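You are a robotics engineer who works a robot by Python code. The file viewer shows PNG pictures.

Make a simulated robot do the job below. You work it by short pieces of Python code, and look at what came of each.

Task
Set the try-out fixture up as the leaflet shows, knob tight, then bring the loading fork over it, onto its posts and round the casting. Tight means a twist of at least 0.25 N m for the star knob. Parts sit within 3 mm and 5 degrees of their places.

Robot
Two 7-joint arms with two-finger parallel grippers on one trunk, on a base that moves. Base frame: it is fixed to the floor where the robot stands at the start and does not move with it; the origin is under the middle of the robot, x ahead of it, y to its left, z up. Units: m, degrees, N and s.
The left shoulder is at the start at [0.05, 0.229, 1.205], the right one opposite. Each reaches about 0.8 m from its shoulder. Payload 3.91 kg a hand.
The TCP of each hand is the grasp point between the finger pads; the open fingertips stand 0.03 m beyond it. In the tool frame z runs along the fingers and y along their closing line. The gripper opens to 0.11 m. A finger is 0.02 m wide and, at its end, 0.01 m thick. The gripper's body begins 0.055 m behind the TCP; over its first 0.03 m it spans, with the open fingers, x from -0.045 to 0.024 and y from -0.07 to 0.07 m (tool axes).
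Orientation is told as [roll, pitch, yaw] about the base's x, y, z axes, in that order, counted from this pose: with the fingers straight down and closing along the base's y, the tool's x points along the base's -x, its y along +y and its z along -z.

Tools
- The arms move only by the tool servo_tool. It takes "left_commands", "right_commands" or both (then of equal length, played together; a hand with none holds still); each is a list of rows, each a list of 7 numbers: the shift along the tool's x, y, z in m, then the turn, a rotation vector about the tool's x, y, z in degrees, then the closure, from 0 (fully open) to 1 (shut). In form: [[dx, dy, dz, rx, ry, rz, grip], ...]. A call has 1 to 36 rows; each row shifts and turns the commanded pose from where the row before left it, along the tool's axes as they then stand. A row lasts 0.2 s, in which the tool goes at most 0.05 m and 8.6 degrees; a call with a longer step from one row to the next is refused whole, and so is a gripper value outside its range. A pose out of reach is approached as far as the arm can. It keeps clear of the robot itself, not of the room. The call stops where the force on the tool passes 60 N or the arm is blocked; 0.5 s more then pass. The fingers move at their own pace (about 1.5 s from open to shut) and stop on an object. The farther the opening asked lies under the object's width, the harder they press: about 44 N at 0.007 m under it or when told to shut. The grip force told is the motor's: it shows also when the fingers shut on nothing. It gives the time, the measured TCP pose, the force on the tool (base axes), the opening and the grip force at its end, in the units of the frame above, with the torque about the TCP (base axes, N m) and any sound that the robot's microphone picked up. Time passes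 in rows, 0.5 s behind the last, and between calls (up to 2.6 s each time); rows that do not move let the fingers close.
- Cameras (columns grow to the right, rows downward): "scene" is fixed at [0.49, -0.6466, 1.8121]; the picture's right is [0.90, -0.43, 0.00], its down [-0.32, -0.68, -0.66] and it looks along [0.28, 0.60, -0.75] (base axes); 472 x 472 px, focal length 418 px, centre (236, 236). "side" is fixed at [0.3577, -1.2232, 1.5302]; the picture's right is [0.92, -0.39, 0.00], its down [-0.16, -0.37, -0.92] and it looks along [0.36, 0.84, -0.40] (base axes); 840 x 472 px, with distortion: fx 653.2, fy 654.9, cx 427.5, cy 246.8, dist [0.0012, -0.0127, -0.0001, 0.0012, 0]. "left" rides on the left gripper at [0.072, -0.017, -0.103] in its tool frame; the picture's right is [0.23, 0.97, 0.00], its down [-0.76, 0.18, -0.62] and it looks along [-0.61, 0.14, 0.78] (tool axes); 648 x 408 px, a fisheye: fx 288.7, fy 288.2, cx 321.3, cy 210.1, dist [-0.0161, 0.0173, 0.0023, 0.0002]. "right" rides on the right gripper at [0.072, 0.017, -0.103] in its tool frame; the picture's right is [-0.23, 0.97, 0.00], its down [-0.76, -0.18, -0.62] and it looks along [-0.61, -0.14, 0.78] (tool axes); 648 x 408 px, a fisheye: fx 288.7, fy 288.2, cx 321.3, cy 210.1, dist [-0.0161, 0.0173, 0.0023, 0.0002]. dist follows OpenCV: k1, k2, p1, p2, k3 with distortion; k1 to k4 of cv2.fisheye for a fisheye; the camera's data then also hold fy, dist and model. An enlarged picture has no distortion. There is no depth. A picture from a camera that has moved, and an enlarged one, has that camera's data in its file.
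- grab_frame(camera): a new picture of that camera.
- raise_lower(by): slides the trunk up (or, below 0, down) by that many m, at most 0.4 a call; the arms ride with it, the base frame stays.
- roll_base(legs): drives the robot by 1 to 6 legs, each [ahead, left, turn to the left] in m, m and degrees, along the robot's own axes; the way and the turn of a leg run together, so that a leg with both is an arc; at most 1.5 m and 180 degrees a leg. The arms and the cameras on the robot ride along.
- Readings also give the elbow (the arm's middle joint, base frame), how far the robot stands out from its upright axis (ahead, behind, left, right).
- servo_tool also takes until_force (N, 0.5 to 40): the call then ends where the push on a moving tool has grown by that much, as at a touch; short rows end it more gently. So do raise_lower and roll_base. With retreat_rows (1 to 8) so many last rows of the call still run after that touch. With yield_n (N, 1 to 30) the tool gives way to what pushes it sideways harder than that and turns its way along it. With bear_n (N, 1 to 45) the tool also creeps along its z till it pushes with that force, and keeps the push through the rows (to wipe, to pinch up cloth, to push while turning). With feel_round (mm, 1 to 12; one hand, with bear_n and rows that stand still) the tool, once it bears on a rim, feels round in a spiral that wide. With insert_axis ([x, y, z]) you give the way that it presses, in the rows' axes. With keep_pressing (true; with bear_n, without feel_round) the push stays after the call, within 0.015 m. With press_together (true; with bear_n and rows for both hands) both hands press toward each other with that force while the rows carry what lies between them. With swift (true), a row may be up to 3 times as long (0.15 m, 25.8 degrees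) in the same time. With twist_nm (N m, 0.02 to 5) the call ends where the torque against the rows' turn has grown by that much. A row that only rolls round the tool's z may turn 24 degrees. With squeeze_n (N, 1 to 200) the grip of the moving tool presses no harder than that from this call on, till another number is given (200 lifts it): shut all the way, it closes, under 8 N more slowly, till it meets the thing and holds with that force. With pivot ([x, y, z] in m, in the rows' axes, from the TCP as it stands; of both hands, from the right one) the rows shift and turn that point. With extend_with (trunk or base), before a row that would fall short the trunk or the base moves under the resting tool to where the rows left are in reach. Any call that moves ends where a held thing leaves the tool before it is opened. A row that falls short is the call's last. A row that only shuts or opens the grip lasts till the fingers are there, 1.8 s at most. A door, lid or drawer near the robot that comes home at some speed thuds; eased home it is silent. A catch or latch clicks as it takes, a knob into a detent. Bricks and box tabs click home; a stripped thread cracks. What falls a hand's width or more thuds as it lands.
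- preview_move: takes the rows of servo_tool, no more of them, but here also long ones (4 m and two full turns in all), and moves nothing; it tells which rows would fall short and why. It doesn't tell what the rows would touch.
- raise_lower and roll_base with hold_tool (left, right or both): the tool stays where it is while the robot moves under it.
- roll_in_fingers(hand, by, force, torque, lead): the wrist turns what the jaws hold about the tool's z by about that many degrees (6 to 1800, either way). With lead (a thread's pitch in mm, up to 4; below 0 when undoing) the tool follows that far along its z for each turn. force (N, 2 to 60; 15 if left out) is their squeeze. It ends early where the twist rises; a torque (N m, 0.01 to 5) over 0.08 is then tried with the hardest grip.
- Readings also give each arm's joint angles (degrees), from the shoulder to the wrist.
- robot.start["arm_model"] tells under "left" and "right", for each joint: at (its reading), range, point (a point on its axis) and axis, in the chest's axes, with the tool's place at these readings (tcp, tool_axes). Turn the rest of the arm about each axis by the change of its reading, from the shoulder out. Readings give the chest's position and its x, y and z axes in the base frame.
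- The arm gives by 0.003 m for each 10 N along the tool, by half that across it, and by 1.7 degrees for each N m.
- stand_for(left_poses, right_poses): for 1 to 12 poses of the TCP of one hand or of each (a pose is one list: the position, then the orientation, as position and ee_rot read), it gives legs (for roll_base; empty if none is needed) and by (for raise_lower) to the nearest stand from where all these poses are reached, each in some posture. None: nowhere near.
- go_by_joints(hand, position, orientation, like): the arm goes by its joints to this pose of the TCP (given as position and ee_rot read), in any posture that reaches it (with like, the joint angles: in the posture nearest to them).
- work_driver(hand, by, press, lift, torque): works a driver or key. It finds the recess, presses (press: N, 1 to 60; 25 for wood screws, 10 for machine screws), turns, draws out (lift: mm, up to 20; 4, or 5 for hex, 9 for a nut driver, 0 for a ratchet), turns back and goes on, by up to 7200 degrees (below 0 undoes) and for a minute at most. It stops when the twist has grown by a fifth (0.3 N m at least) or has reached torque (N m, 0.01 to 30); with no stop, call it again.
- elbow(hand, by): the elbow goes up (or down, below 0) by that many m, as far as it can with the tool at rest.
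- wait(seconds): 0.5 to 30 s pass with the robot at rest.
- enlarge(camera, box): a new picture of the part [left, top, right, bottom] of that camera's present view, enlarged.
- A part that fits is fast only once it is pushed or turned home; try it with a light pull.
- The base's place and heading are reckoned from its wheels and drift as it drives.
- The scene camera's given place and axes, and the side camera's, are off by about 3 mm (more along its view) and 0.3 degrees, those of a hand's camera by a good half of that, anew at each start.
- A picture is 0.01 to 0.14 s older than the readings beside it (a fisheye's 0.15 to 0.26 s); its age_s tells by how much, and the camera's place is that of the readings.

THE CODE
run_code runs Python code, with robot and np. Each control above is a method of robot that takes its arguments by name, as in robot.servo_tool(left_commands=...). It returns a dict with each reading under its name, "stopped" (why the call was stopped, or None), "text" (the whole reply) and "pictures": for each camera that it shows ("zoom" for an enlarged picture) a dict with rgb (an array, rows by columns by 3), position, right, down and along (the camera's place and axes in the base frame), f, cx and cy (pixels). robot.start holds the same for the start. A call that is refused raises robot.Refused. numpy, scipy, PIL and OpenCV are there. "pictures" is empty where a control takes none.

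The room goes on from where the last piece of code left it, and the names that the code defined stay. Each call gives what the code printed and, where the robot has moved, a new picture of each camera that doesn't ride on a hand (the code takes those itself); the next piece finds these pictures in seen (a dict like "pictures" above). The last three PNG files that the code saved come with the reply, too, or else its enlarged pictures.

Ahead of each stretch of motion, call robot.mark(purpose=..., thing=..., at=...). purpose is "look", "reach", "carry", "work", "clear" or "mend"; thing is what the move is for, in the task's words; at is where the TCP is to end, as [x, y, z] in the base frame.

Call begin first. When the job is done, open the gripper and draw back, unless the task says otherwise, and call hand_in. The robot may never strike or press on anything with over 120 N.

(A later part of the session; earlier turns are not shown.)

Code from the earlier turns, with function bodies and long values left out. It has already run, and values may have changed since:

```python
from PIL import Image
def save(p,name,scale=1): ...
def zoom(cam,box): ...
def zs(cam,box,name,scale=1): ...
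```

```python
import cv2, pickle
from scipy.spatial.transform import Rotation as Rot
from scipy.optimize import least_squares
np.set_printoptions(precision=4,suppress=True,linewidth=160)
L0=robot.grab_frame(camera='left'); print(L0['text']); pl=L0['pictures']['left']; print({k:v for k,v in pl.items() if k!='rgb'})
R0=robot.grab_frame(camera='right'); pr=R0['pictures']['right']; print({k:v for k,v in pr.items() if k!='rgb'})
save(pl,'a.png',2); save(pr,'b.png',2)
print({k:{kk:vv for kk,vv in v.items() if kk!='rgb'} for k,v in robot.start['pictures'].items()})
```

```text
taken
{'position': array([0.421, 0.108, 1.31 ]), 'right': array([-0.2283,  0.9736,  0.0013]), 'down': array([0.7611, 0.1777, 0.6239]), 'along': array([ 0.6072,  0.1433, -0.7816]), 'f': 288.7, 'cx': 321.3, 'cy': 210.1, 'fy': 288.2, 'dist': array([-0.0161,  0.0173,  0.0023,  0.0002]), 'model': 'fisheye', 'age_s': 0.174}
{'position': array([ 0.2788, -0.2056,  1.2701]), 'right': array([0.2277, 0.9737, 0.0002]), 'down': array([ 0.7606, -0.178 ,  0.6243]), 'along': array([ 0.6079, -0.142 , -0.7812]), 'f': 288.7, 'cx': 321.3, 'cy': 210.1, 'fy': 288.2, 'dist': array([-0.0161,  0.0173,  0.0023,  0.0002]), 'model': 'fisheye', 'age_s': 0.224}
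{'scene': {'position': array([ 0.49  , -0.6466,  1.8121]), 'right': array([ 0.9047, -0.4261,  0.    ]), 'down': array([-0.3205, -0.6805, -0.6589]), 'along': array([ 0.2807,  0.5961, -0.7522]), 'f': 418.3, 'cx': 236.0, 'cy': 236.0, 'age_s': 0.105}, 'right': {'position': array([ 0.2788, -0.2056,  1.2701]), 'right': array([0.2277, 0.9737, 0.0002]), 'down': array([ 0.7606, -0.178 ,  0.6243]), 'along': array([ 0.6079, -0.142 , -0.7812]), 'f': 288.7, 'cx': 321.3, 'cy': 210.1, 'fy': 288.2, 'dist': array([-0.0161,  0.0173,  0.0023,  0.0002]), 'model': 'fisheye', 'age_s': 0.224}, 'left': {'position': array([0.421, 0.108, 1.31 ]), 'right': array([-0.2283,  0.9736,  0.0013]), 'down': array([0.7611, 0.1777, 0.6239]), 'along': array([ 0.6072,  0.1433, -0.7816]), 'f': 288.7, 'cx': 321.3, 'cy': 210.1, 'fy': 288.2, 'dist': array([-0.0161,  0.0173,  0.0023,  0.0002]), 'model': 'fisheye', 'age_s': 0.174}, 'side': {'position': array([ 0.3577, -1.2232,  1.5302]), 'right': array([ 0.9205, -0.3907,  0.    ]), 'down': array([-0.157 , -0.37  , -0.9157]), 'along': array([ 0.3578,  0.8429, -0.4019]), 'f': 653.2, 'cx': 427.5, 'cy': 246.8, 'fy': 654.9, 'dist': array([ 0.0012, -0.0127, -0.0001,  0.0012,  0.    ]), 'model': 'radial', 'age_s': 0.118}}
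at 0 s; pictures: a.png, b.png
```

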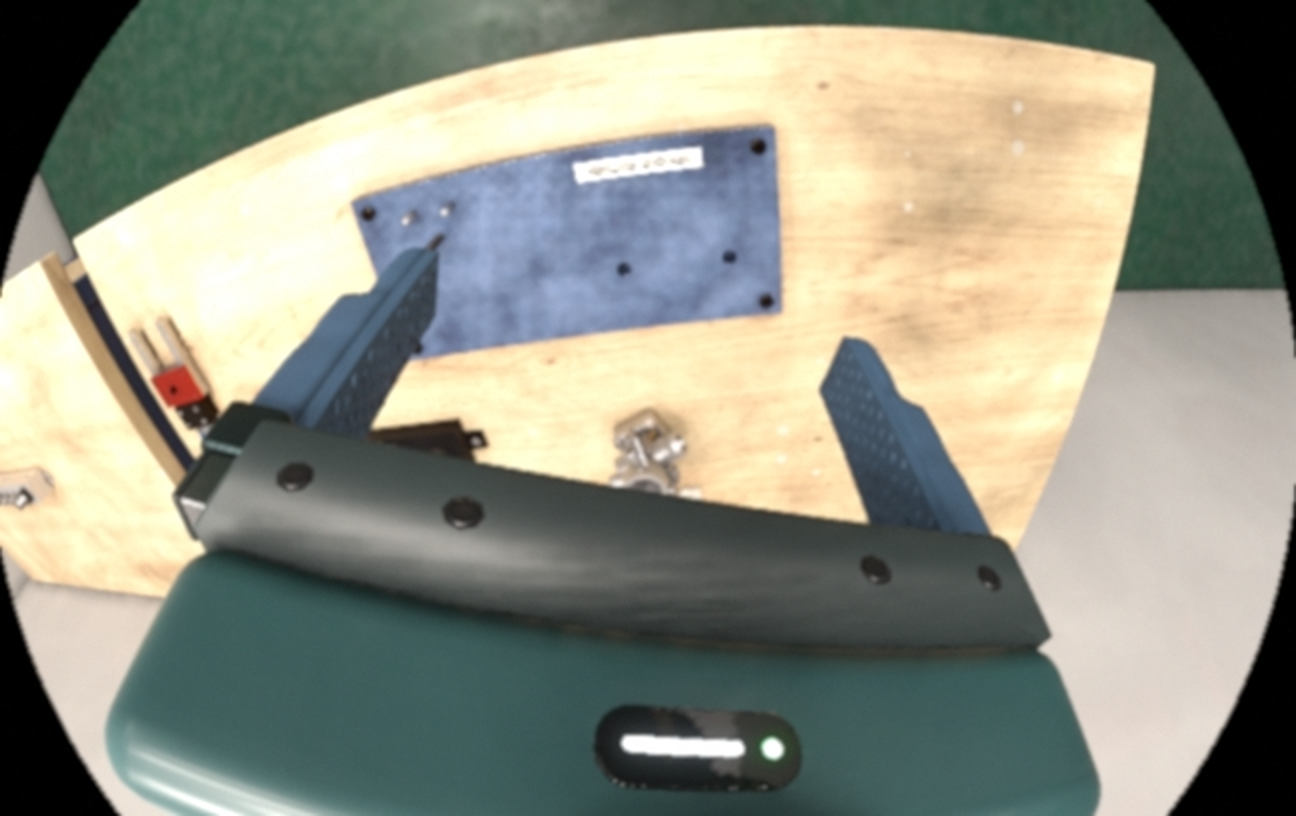

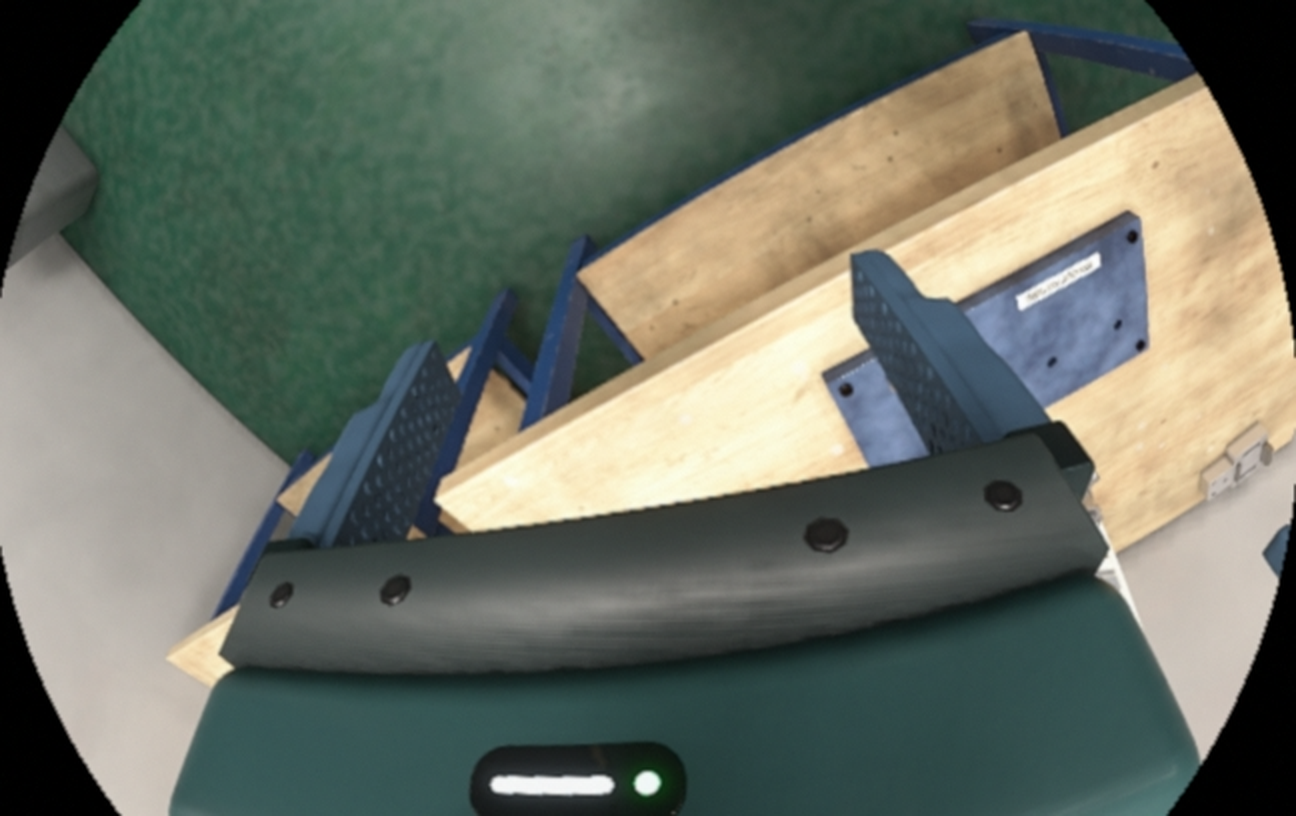

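```python
from PIL import ImageDraw
PICS={}
def meta(p):
    return {k:v for k,v in p.items() if k!='rgb'}
def V(cam,box,key,scale=2,name=None,rd=None):
    """enlarged picture, scaled; stored under key"""
    r=robot.enlarge(camera=cam,box=[float(b) for b in box]); p=r['pictures']['zoom']
    im=Image.fromarray(p['rgb']); 
    if scale!=1: im=im.resize((int(round(im.width*scale)),int(round(im.height*scale))),Image.BICUBIC)
    q=dict(cam=cam,rgb=np.array(im),C=np.array(p['position'],float),R=np.array([p['right'],p['down'],p['along']],float),f=p['f']*scale,cx=p['cx']*scale,cy=p['cy']*scale,raw=meta(p))
    if cam in('left','right'):
        q['tcp']=np.array(STATE[cam+'_position'],float); q['rot']=np.array(STATE[cam+'_ee_rot'],float)
    PICS[key]=q
    if name: im.save(name)
    return q
STATE=dict(robot.start)
def ray0(q,uv):
    d=np.array([(uv[0]-q['cx'])/q['f'],(uv[1]-q['cy'])/q['f'],1.0])@q['R']; return q['C'],d/np.linalg.norm(d)
def tri(rays):
    A=np.zeros((3,3)); b=np.zeros(3)
    for c,d in rays:
        M=np.eye(3)-np.outer(d,d); A+=M; b+=M@c
    P=np.linalg.solve(A,b)
    return P,[float(np.linalg.norm(np.cross(P-c,d))) for c,d in rays]
q=V('left',[160,50,400,190],'L_plate',2,'a.png'); print(q['raw'],q['rgb'].shape)
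q=V('scene',[95,205,235,345],'S_plate',2.5,'b.png')
q=V('side',[220,245,390,345],'D_plate',1.5,'c.png'); print(q['raw'])
```

```text
{'position': array([0.421, 0.108, 1.31 ]), 'right': array([-0.2283,  0.9736,  0.0013]), 'down': array([0.7611, 0.1777, 0.6239]), 'along': array([ 0.6072,  0.1433, -0.7816]), 'f': 628.7, 'cx': 449.8, 'cy': 569.6, 'age_s': 0.174} (1296, 1296, 3)
{'position': array([ 0.3577, -1.2232,  1.5302]), 'right': array([ 0.9205, -0.3907,  0.    ]), 'down': array([-0.157 , -0.37  , -0.9157]), 'along': array([ 0.3578,  0.8429, -0.4019]), 'f': 3105.0, 'cx': 1002.8, 'cy': 8.2, 'age_s': 0.118}
at 0 s; pictures: a.png, b.png, c.png
```

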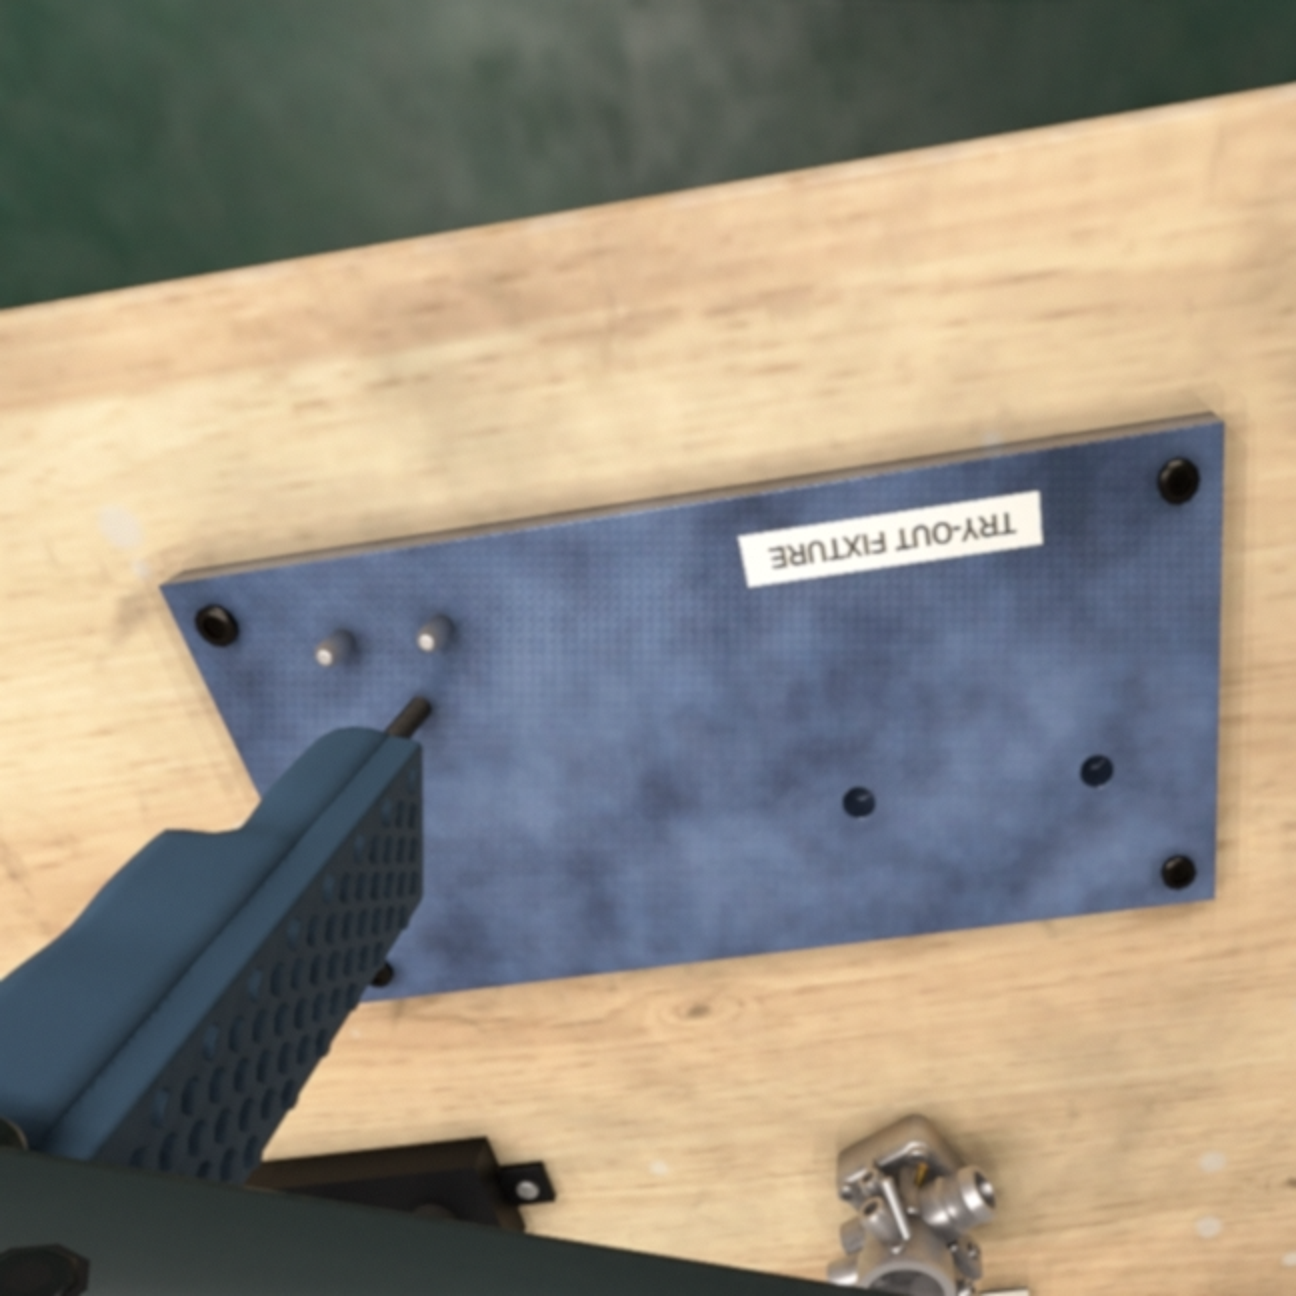

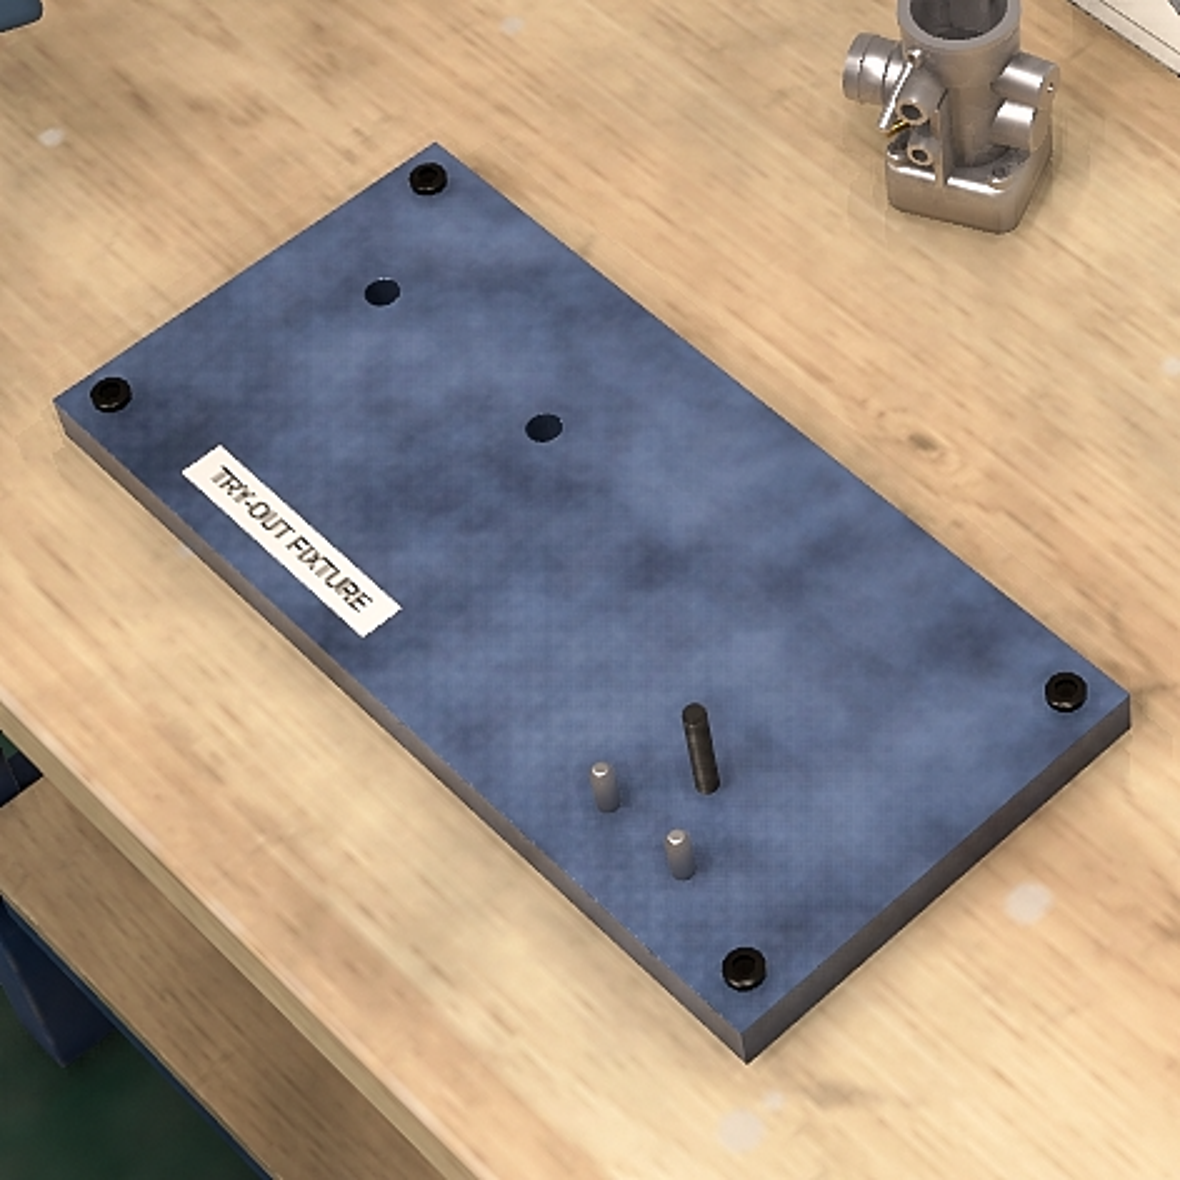

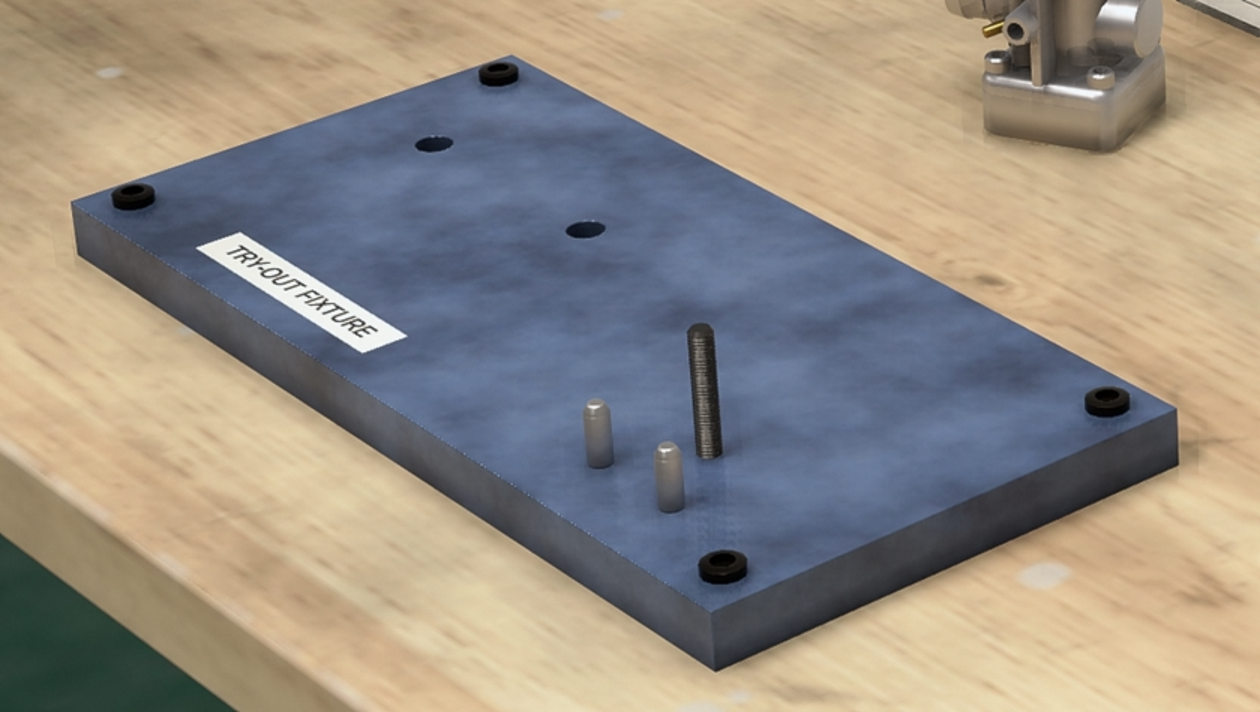

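```python
OBS={}
def add(key,**pts):
    for n,uv in pts.items(): OBS.setdefault(n,{})[key]=tuple(uv)
add('S_plate',pFL=(53,402),pBL=(436,142),pBR=(1130,695),pFR=(746,1034),h1=(382,292),h2=(544,427.5),lab1=(182,472),lab2=(220,445),lab3=(402,608),lab4=(365,637),d1=(601,768),d2=(676,836),stud=(694,712),pFRb=(748,1063),pBRb=(1130,728))
add('D_plate',pFL=(71,203),pBL=(512,55),pBR=(1177,408),pFR=(713,613),h1=(434,144),h2=(586,229.5),lab1=(196,248),lab2=(240,233),lab3=(408,336),lab4=(364,353),d1=(596,403),d2=(667,446),stud=(701,327),pFRb=(716,671),pBRb=(1179,464))
add('L_plate',pFL=(1224,422),pBL=(1214,899),pFR=(161,587),h1=(1096.5,770.5),h2=(859,802),lab1=(1039,491),lab2=(1043,543),lab3=(748,588),lab4=(738,535),d1=(426,641),d2=(324,656))
for n,o in OBS.items():
    P,e=tri([ray0(PICS[k],uv) for k,uv in o.items()]); print(n,P,np.round(np.array(e)*1000,1))
V('side',[320,172,390,222],'D_nest',1.5,'a.png')
V('scene',[160,112,216,168],'S_nest',2.5,'b.png')
V('right',[400,90,600,250],'R_plate',2,'c.png');
```

```text
pFL [0.463  0.2226 0.8584] [3.6 2.  3.7]
pBL [0.62   0.2821 0.8606] [2.7 0.9 3. ]
pBR [ 0.7479 -0.0541  0.8617] [0.2 0.2]
pFR [ 0.5936 -0.1105  0.8569] [2.6 2.3 2.3]
h1 [0.5807 0.2201 0.8601] [2.7 1.1 2.9]
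h2 [0.6133 0.1371 0.8594] [2.6 1.1 2.7]
lab1 [0.4955 0.1717 0.8594] [3.  1.8 3.2]
lab2 [0.5102 0.1777 0.8593] [2.9 1.7 3.2]
lab3 [0.5466 0.0845 0.8594] [2.8 1.8 3.1]
lab4 [0.5318 0.0787 0.859 ] [2.7 1.8 2.5]
d1 [ 0.5833 -0.0162  0.8783] [2.3 1.6 2.1]
d2 [ 0.5962 -0.0496  0.8782] [2.3 1.5 2.1]
stud [ 0.6121 -0.0295  0.9048] [0.3 0.3]
pFRb [ 0.5911 -0.1148  0.8426] [0.8 0.8]
pBRb [ 0.7478 -0.0539  0.8425] [0.1 0.1]
at 0 s; pictures: a.png, b.png, c.png
```

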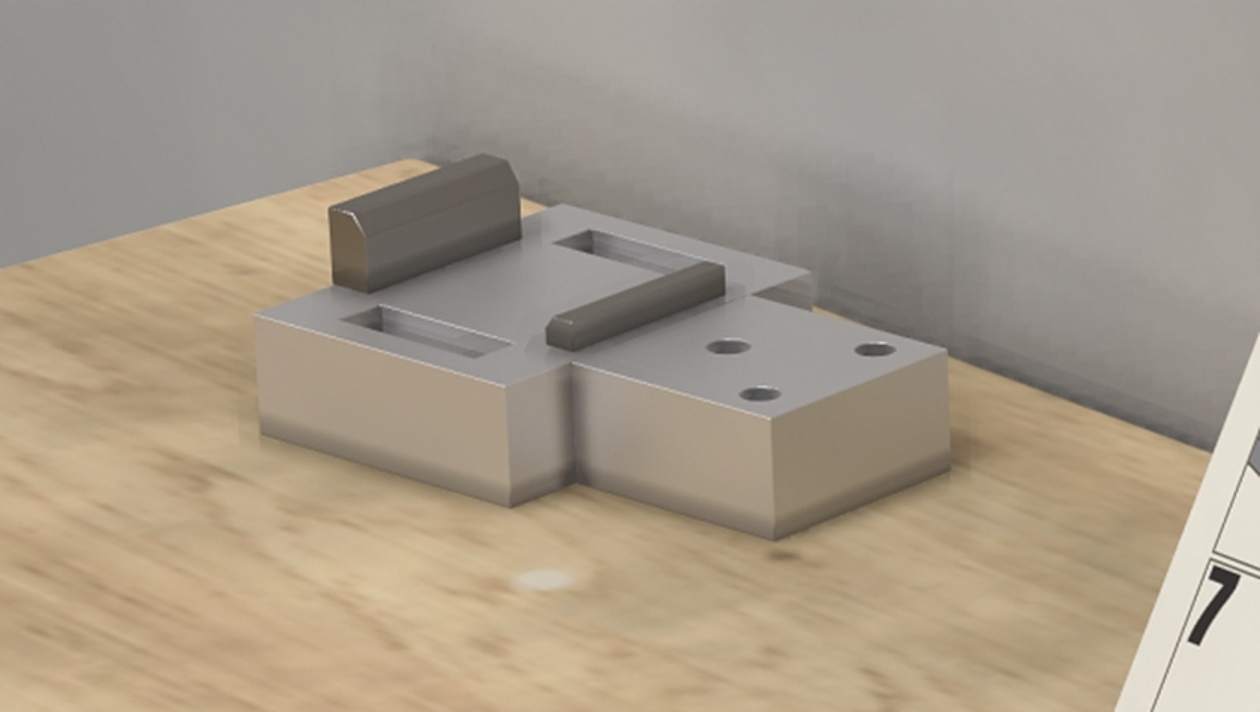

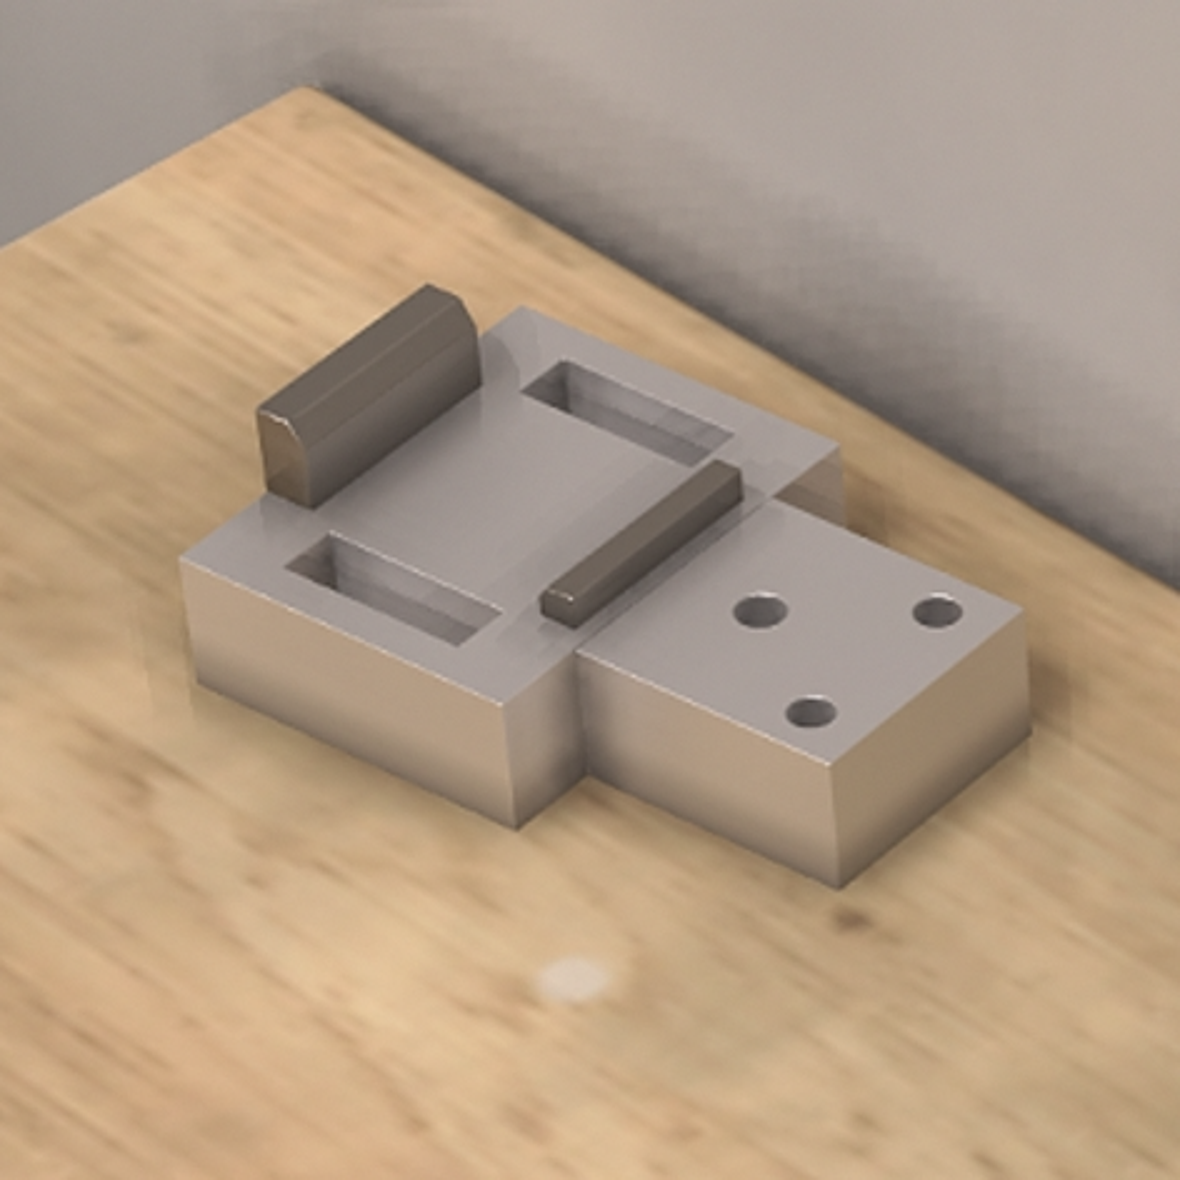

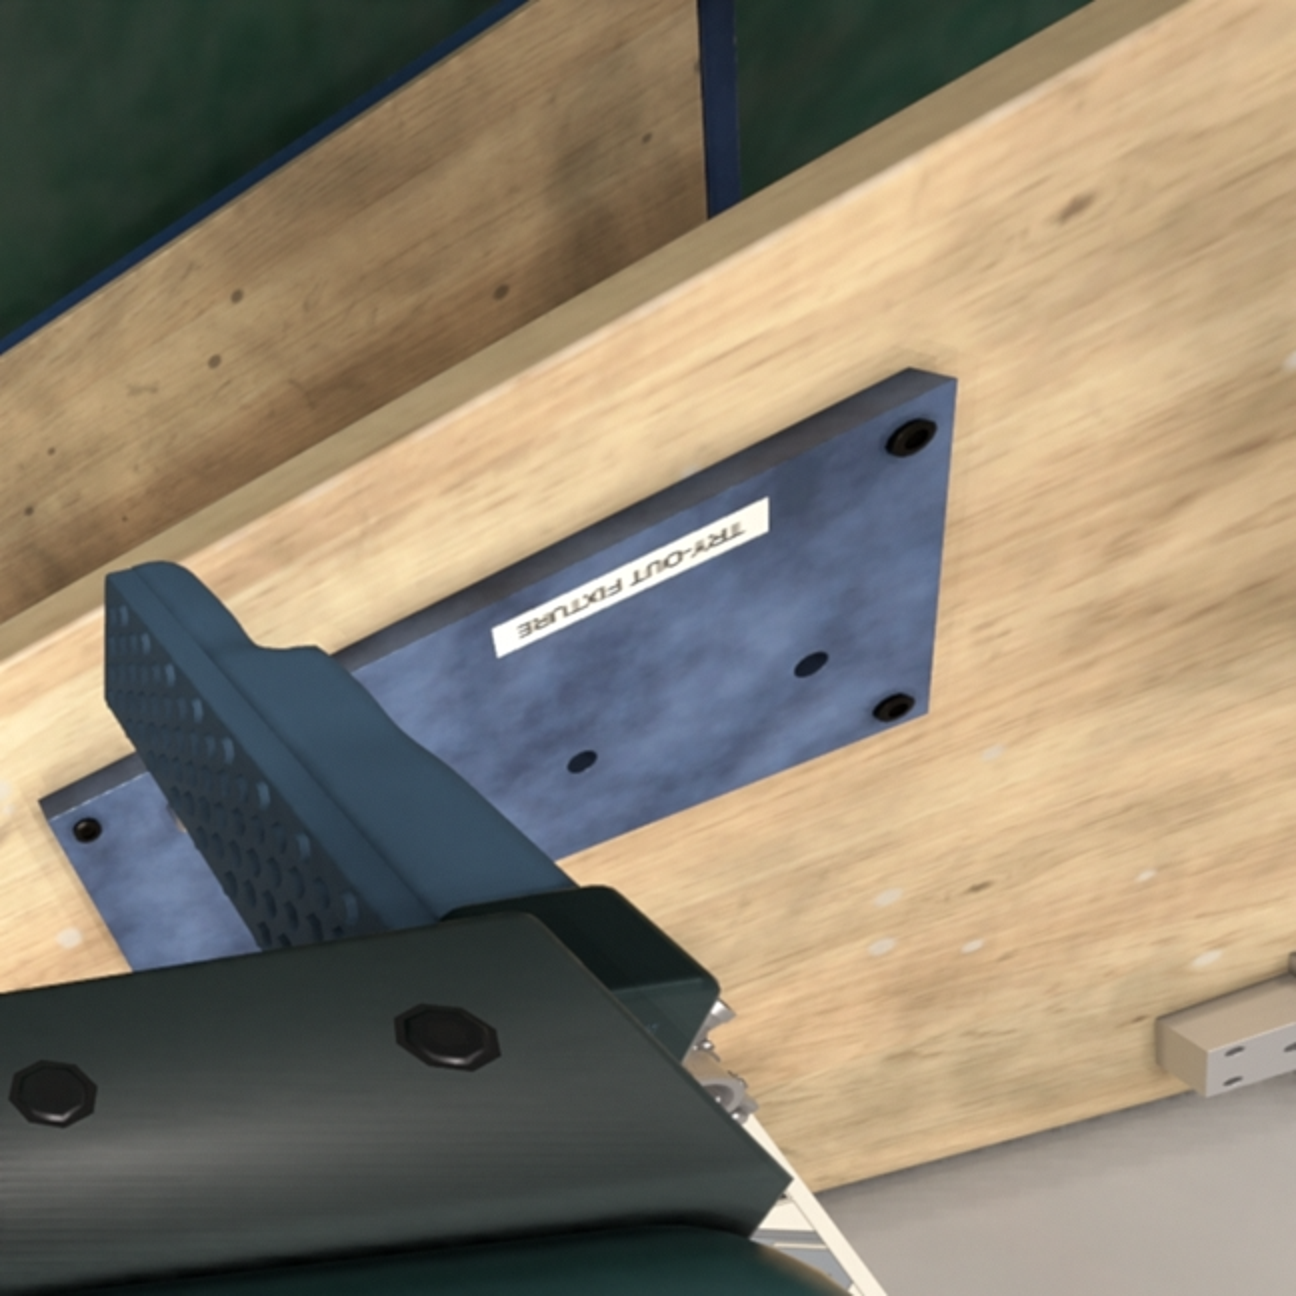

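```python
add('R_plate',pFL=(957,379),pBL=(928,713),pFR=(50,821),pFRb=(38,801),h1=(811,664),h2=(582,761.5),lab1=(769,497),lab2=(768,531),lab3=(497,658),lab4=(492,629),pFLb=(909,367))
add('D_plate',pFLb=(77,254)); add('S_plate',pFLb=(66,434))
add('D_nest',nA=(254,315),nB=(561,204),nC=(507,386),nD=(812,271),nE=(773,418),nF=(948,351),nG=(572,362),nH=(752,295),nS=(728.5,346.5),nh1=(760,394),nh2=(874.5,349.5),nEb=(776,540),nCb=(511,507),nAb=(260,434),nFb=(950,469),s1a=(339,320),s1b=(382,305),s1c=(515,343),s1d=(474,358),s2a=(553,244),s2b=(590,230),t1=(368,292),t2=(521,238),t3=(329,208),l1=(547,345),l2=(575,350),l3=(725,292))
add('S_nest',nA=(181,559),nB=(521,306),nC=(502,703),nD=(838,446),nE=(830,764),nF=(1023,608),nG=(578,651),nH=(771,497),nS=(761,610),nh1=(811,712),nh2=(937,611),nEb=(839,889),nCb=(517,829),nAb=(197,683),nFb=(1032,735),s1a=(286,567),s1b=(331,533),s1c=(503,611),s1d=(459,646),s2a=(521,392),s2b=(565,360),t1=(312,508),t2=(482,384),t3=(257,410),l1=(541,614),l2=(575,628),l3=(742,498))
V('side',[395,235,525,340],'D_rack',1.5,'a.png')
V('scene',[238,230,334,326],'S_rack',2.5,'b.png')
V('right',[585,195,648,258],'R_nest',2,'c.png');
```

```text
at 0 s; pictures: a.png, b.png, c.png
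```

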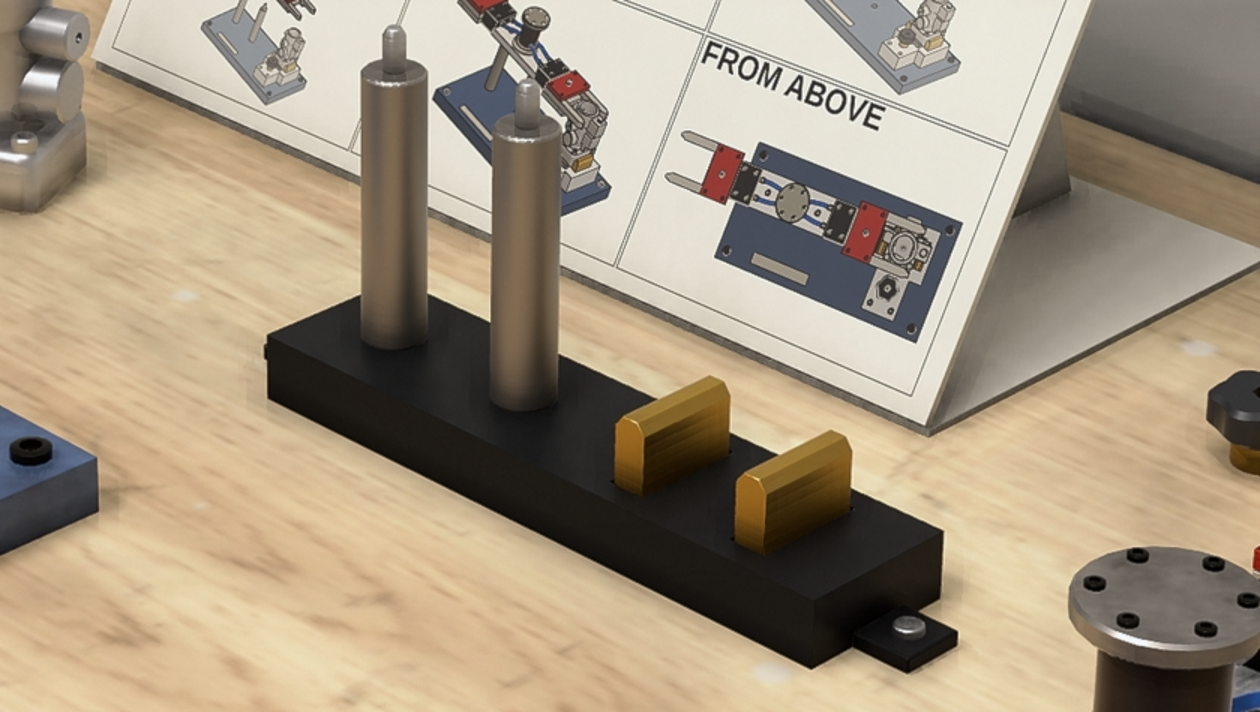

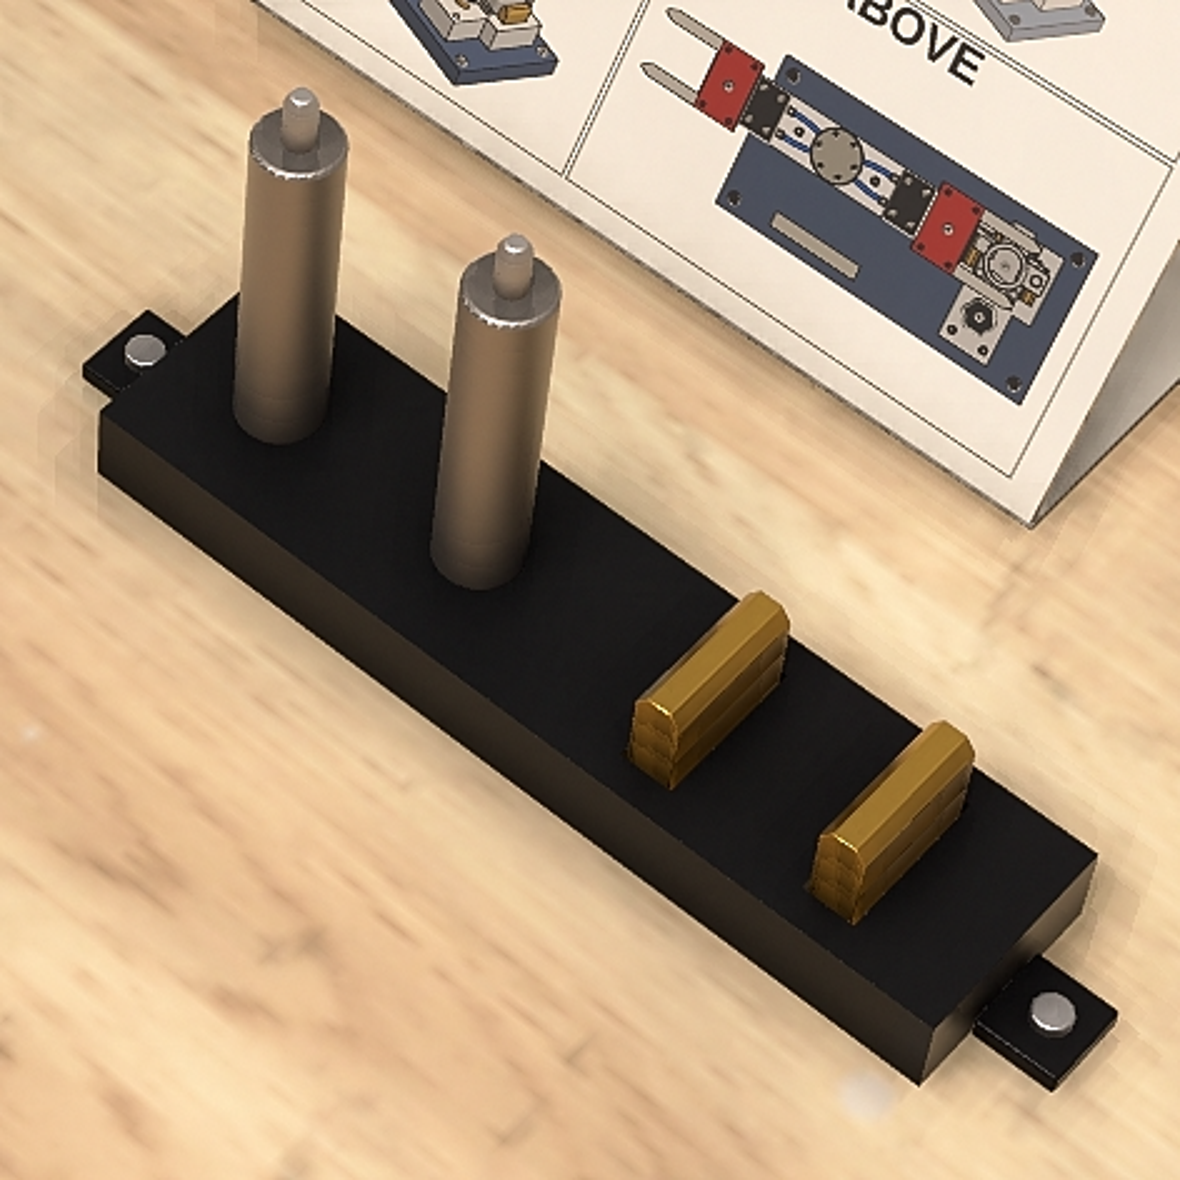

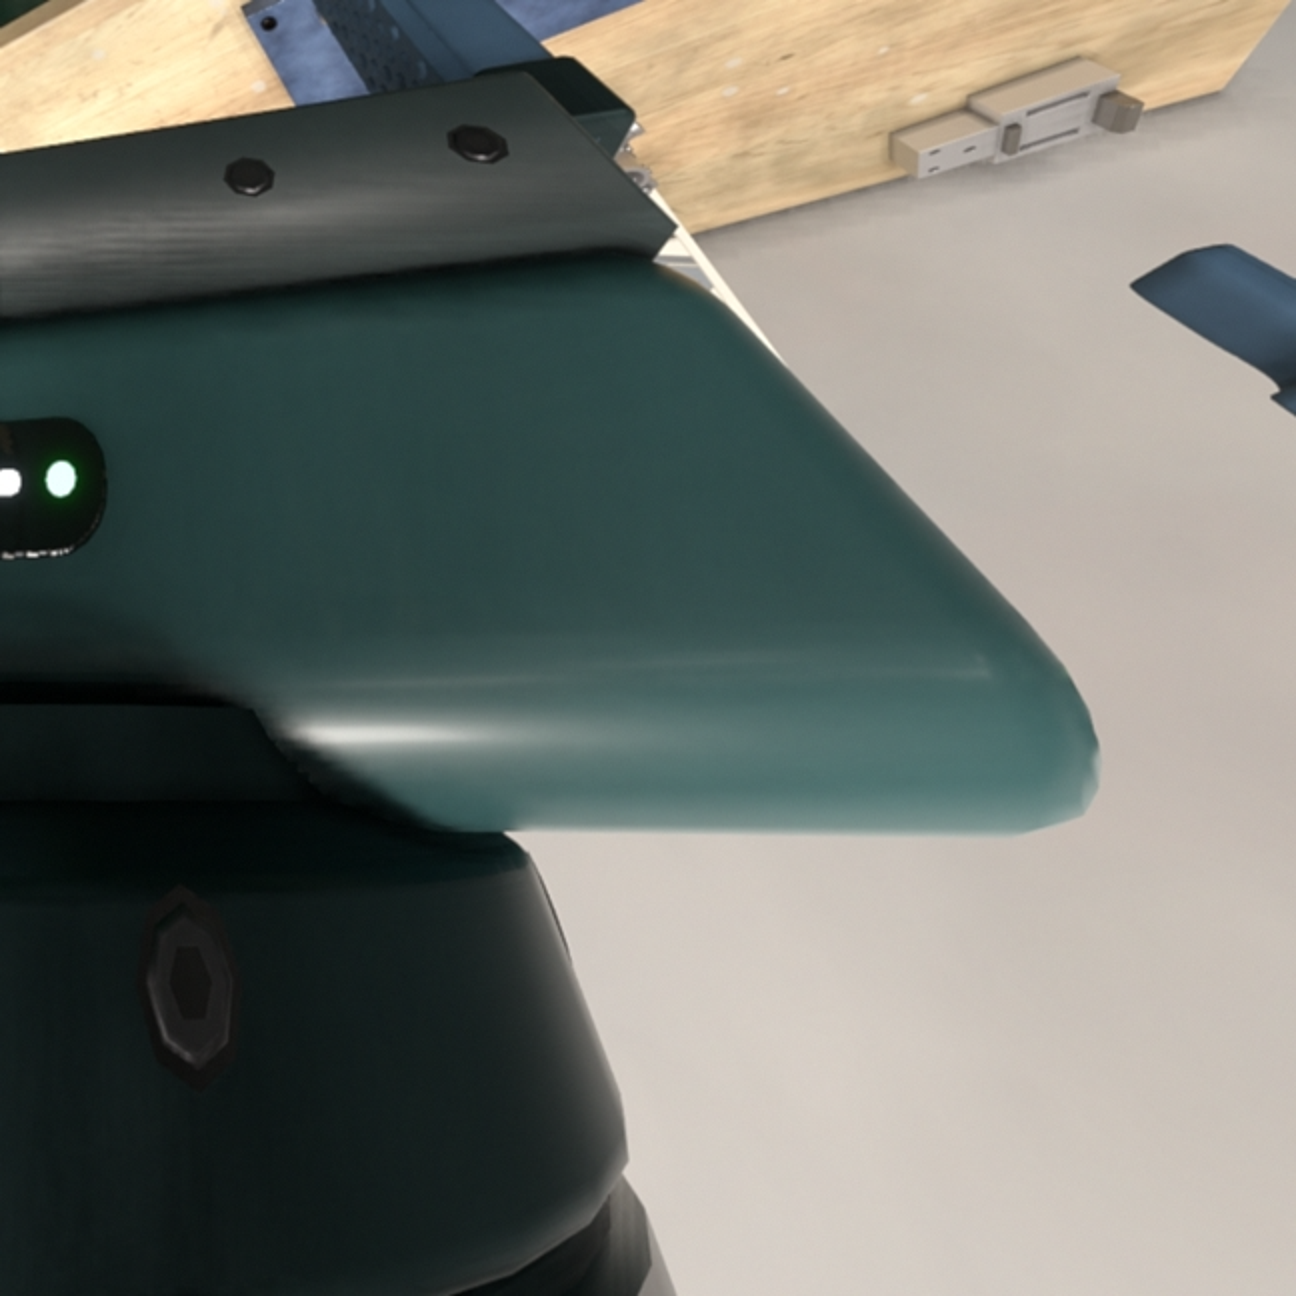

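```python
V('side',[440,280,620,420],'D_fork',1.5,'a.png')
V('scene',[280,262,420,422],'S_fork',2.5,'b.png')
V('left',[40,140,130,230],'L_fork',2,'c.png');
```

```text
at 0 s; pictures: a.png, b.png, c.png
```

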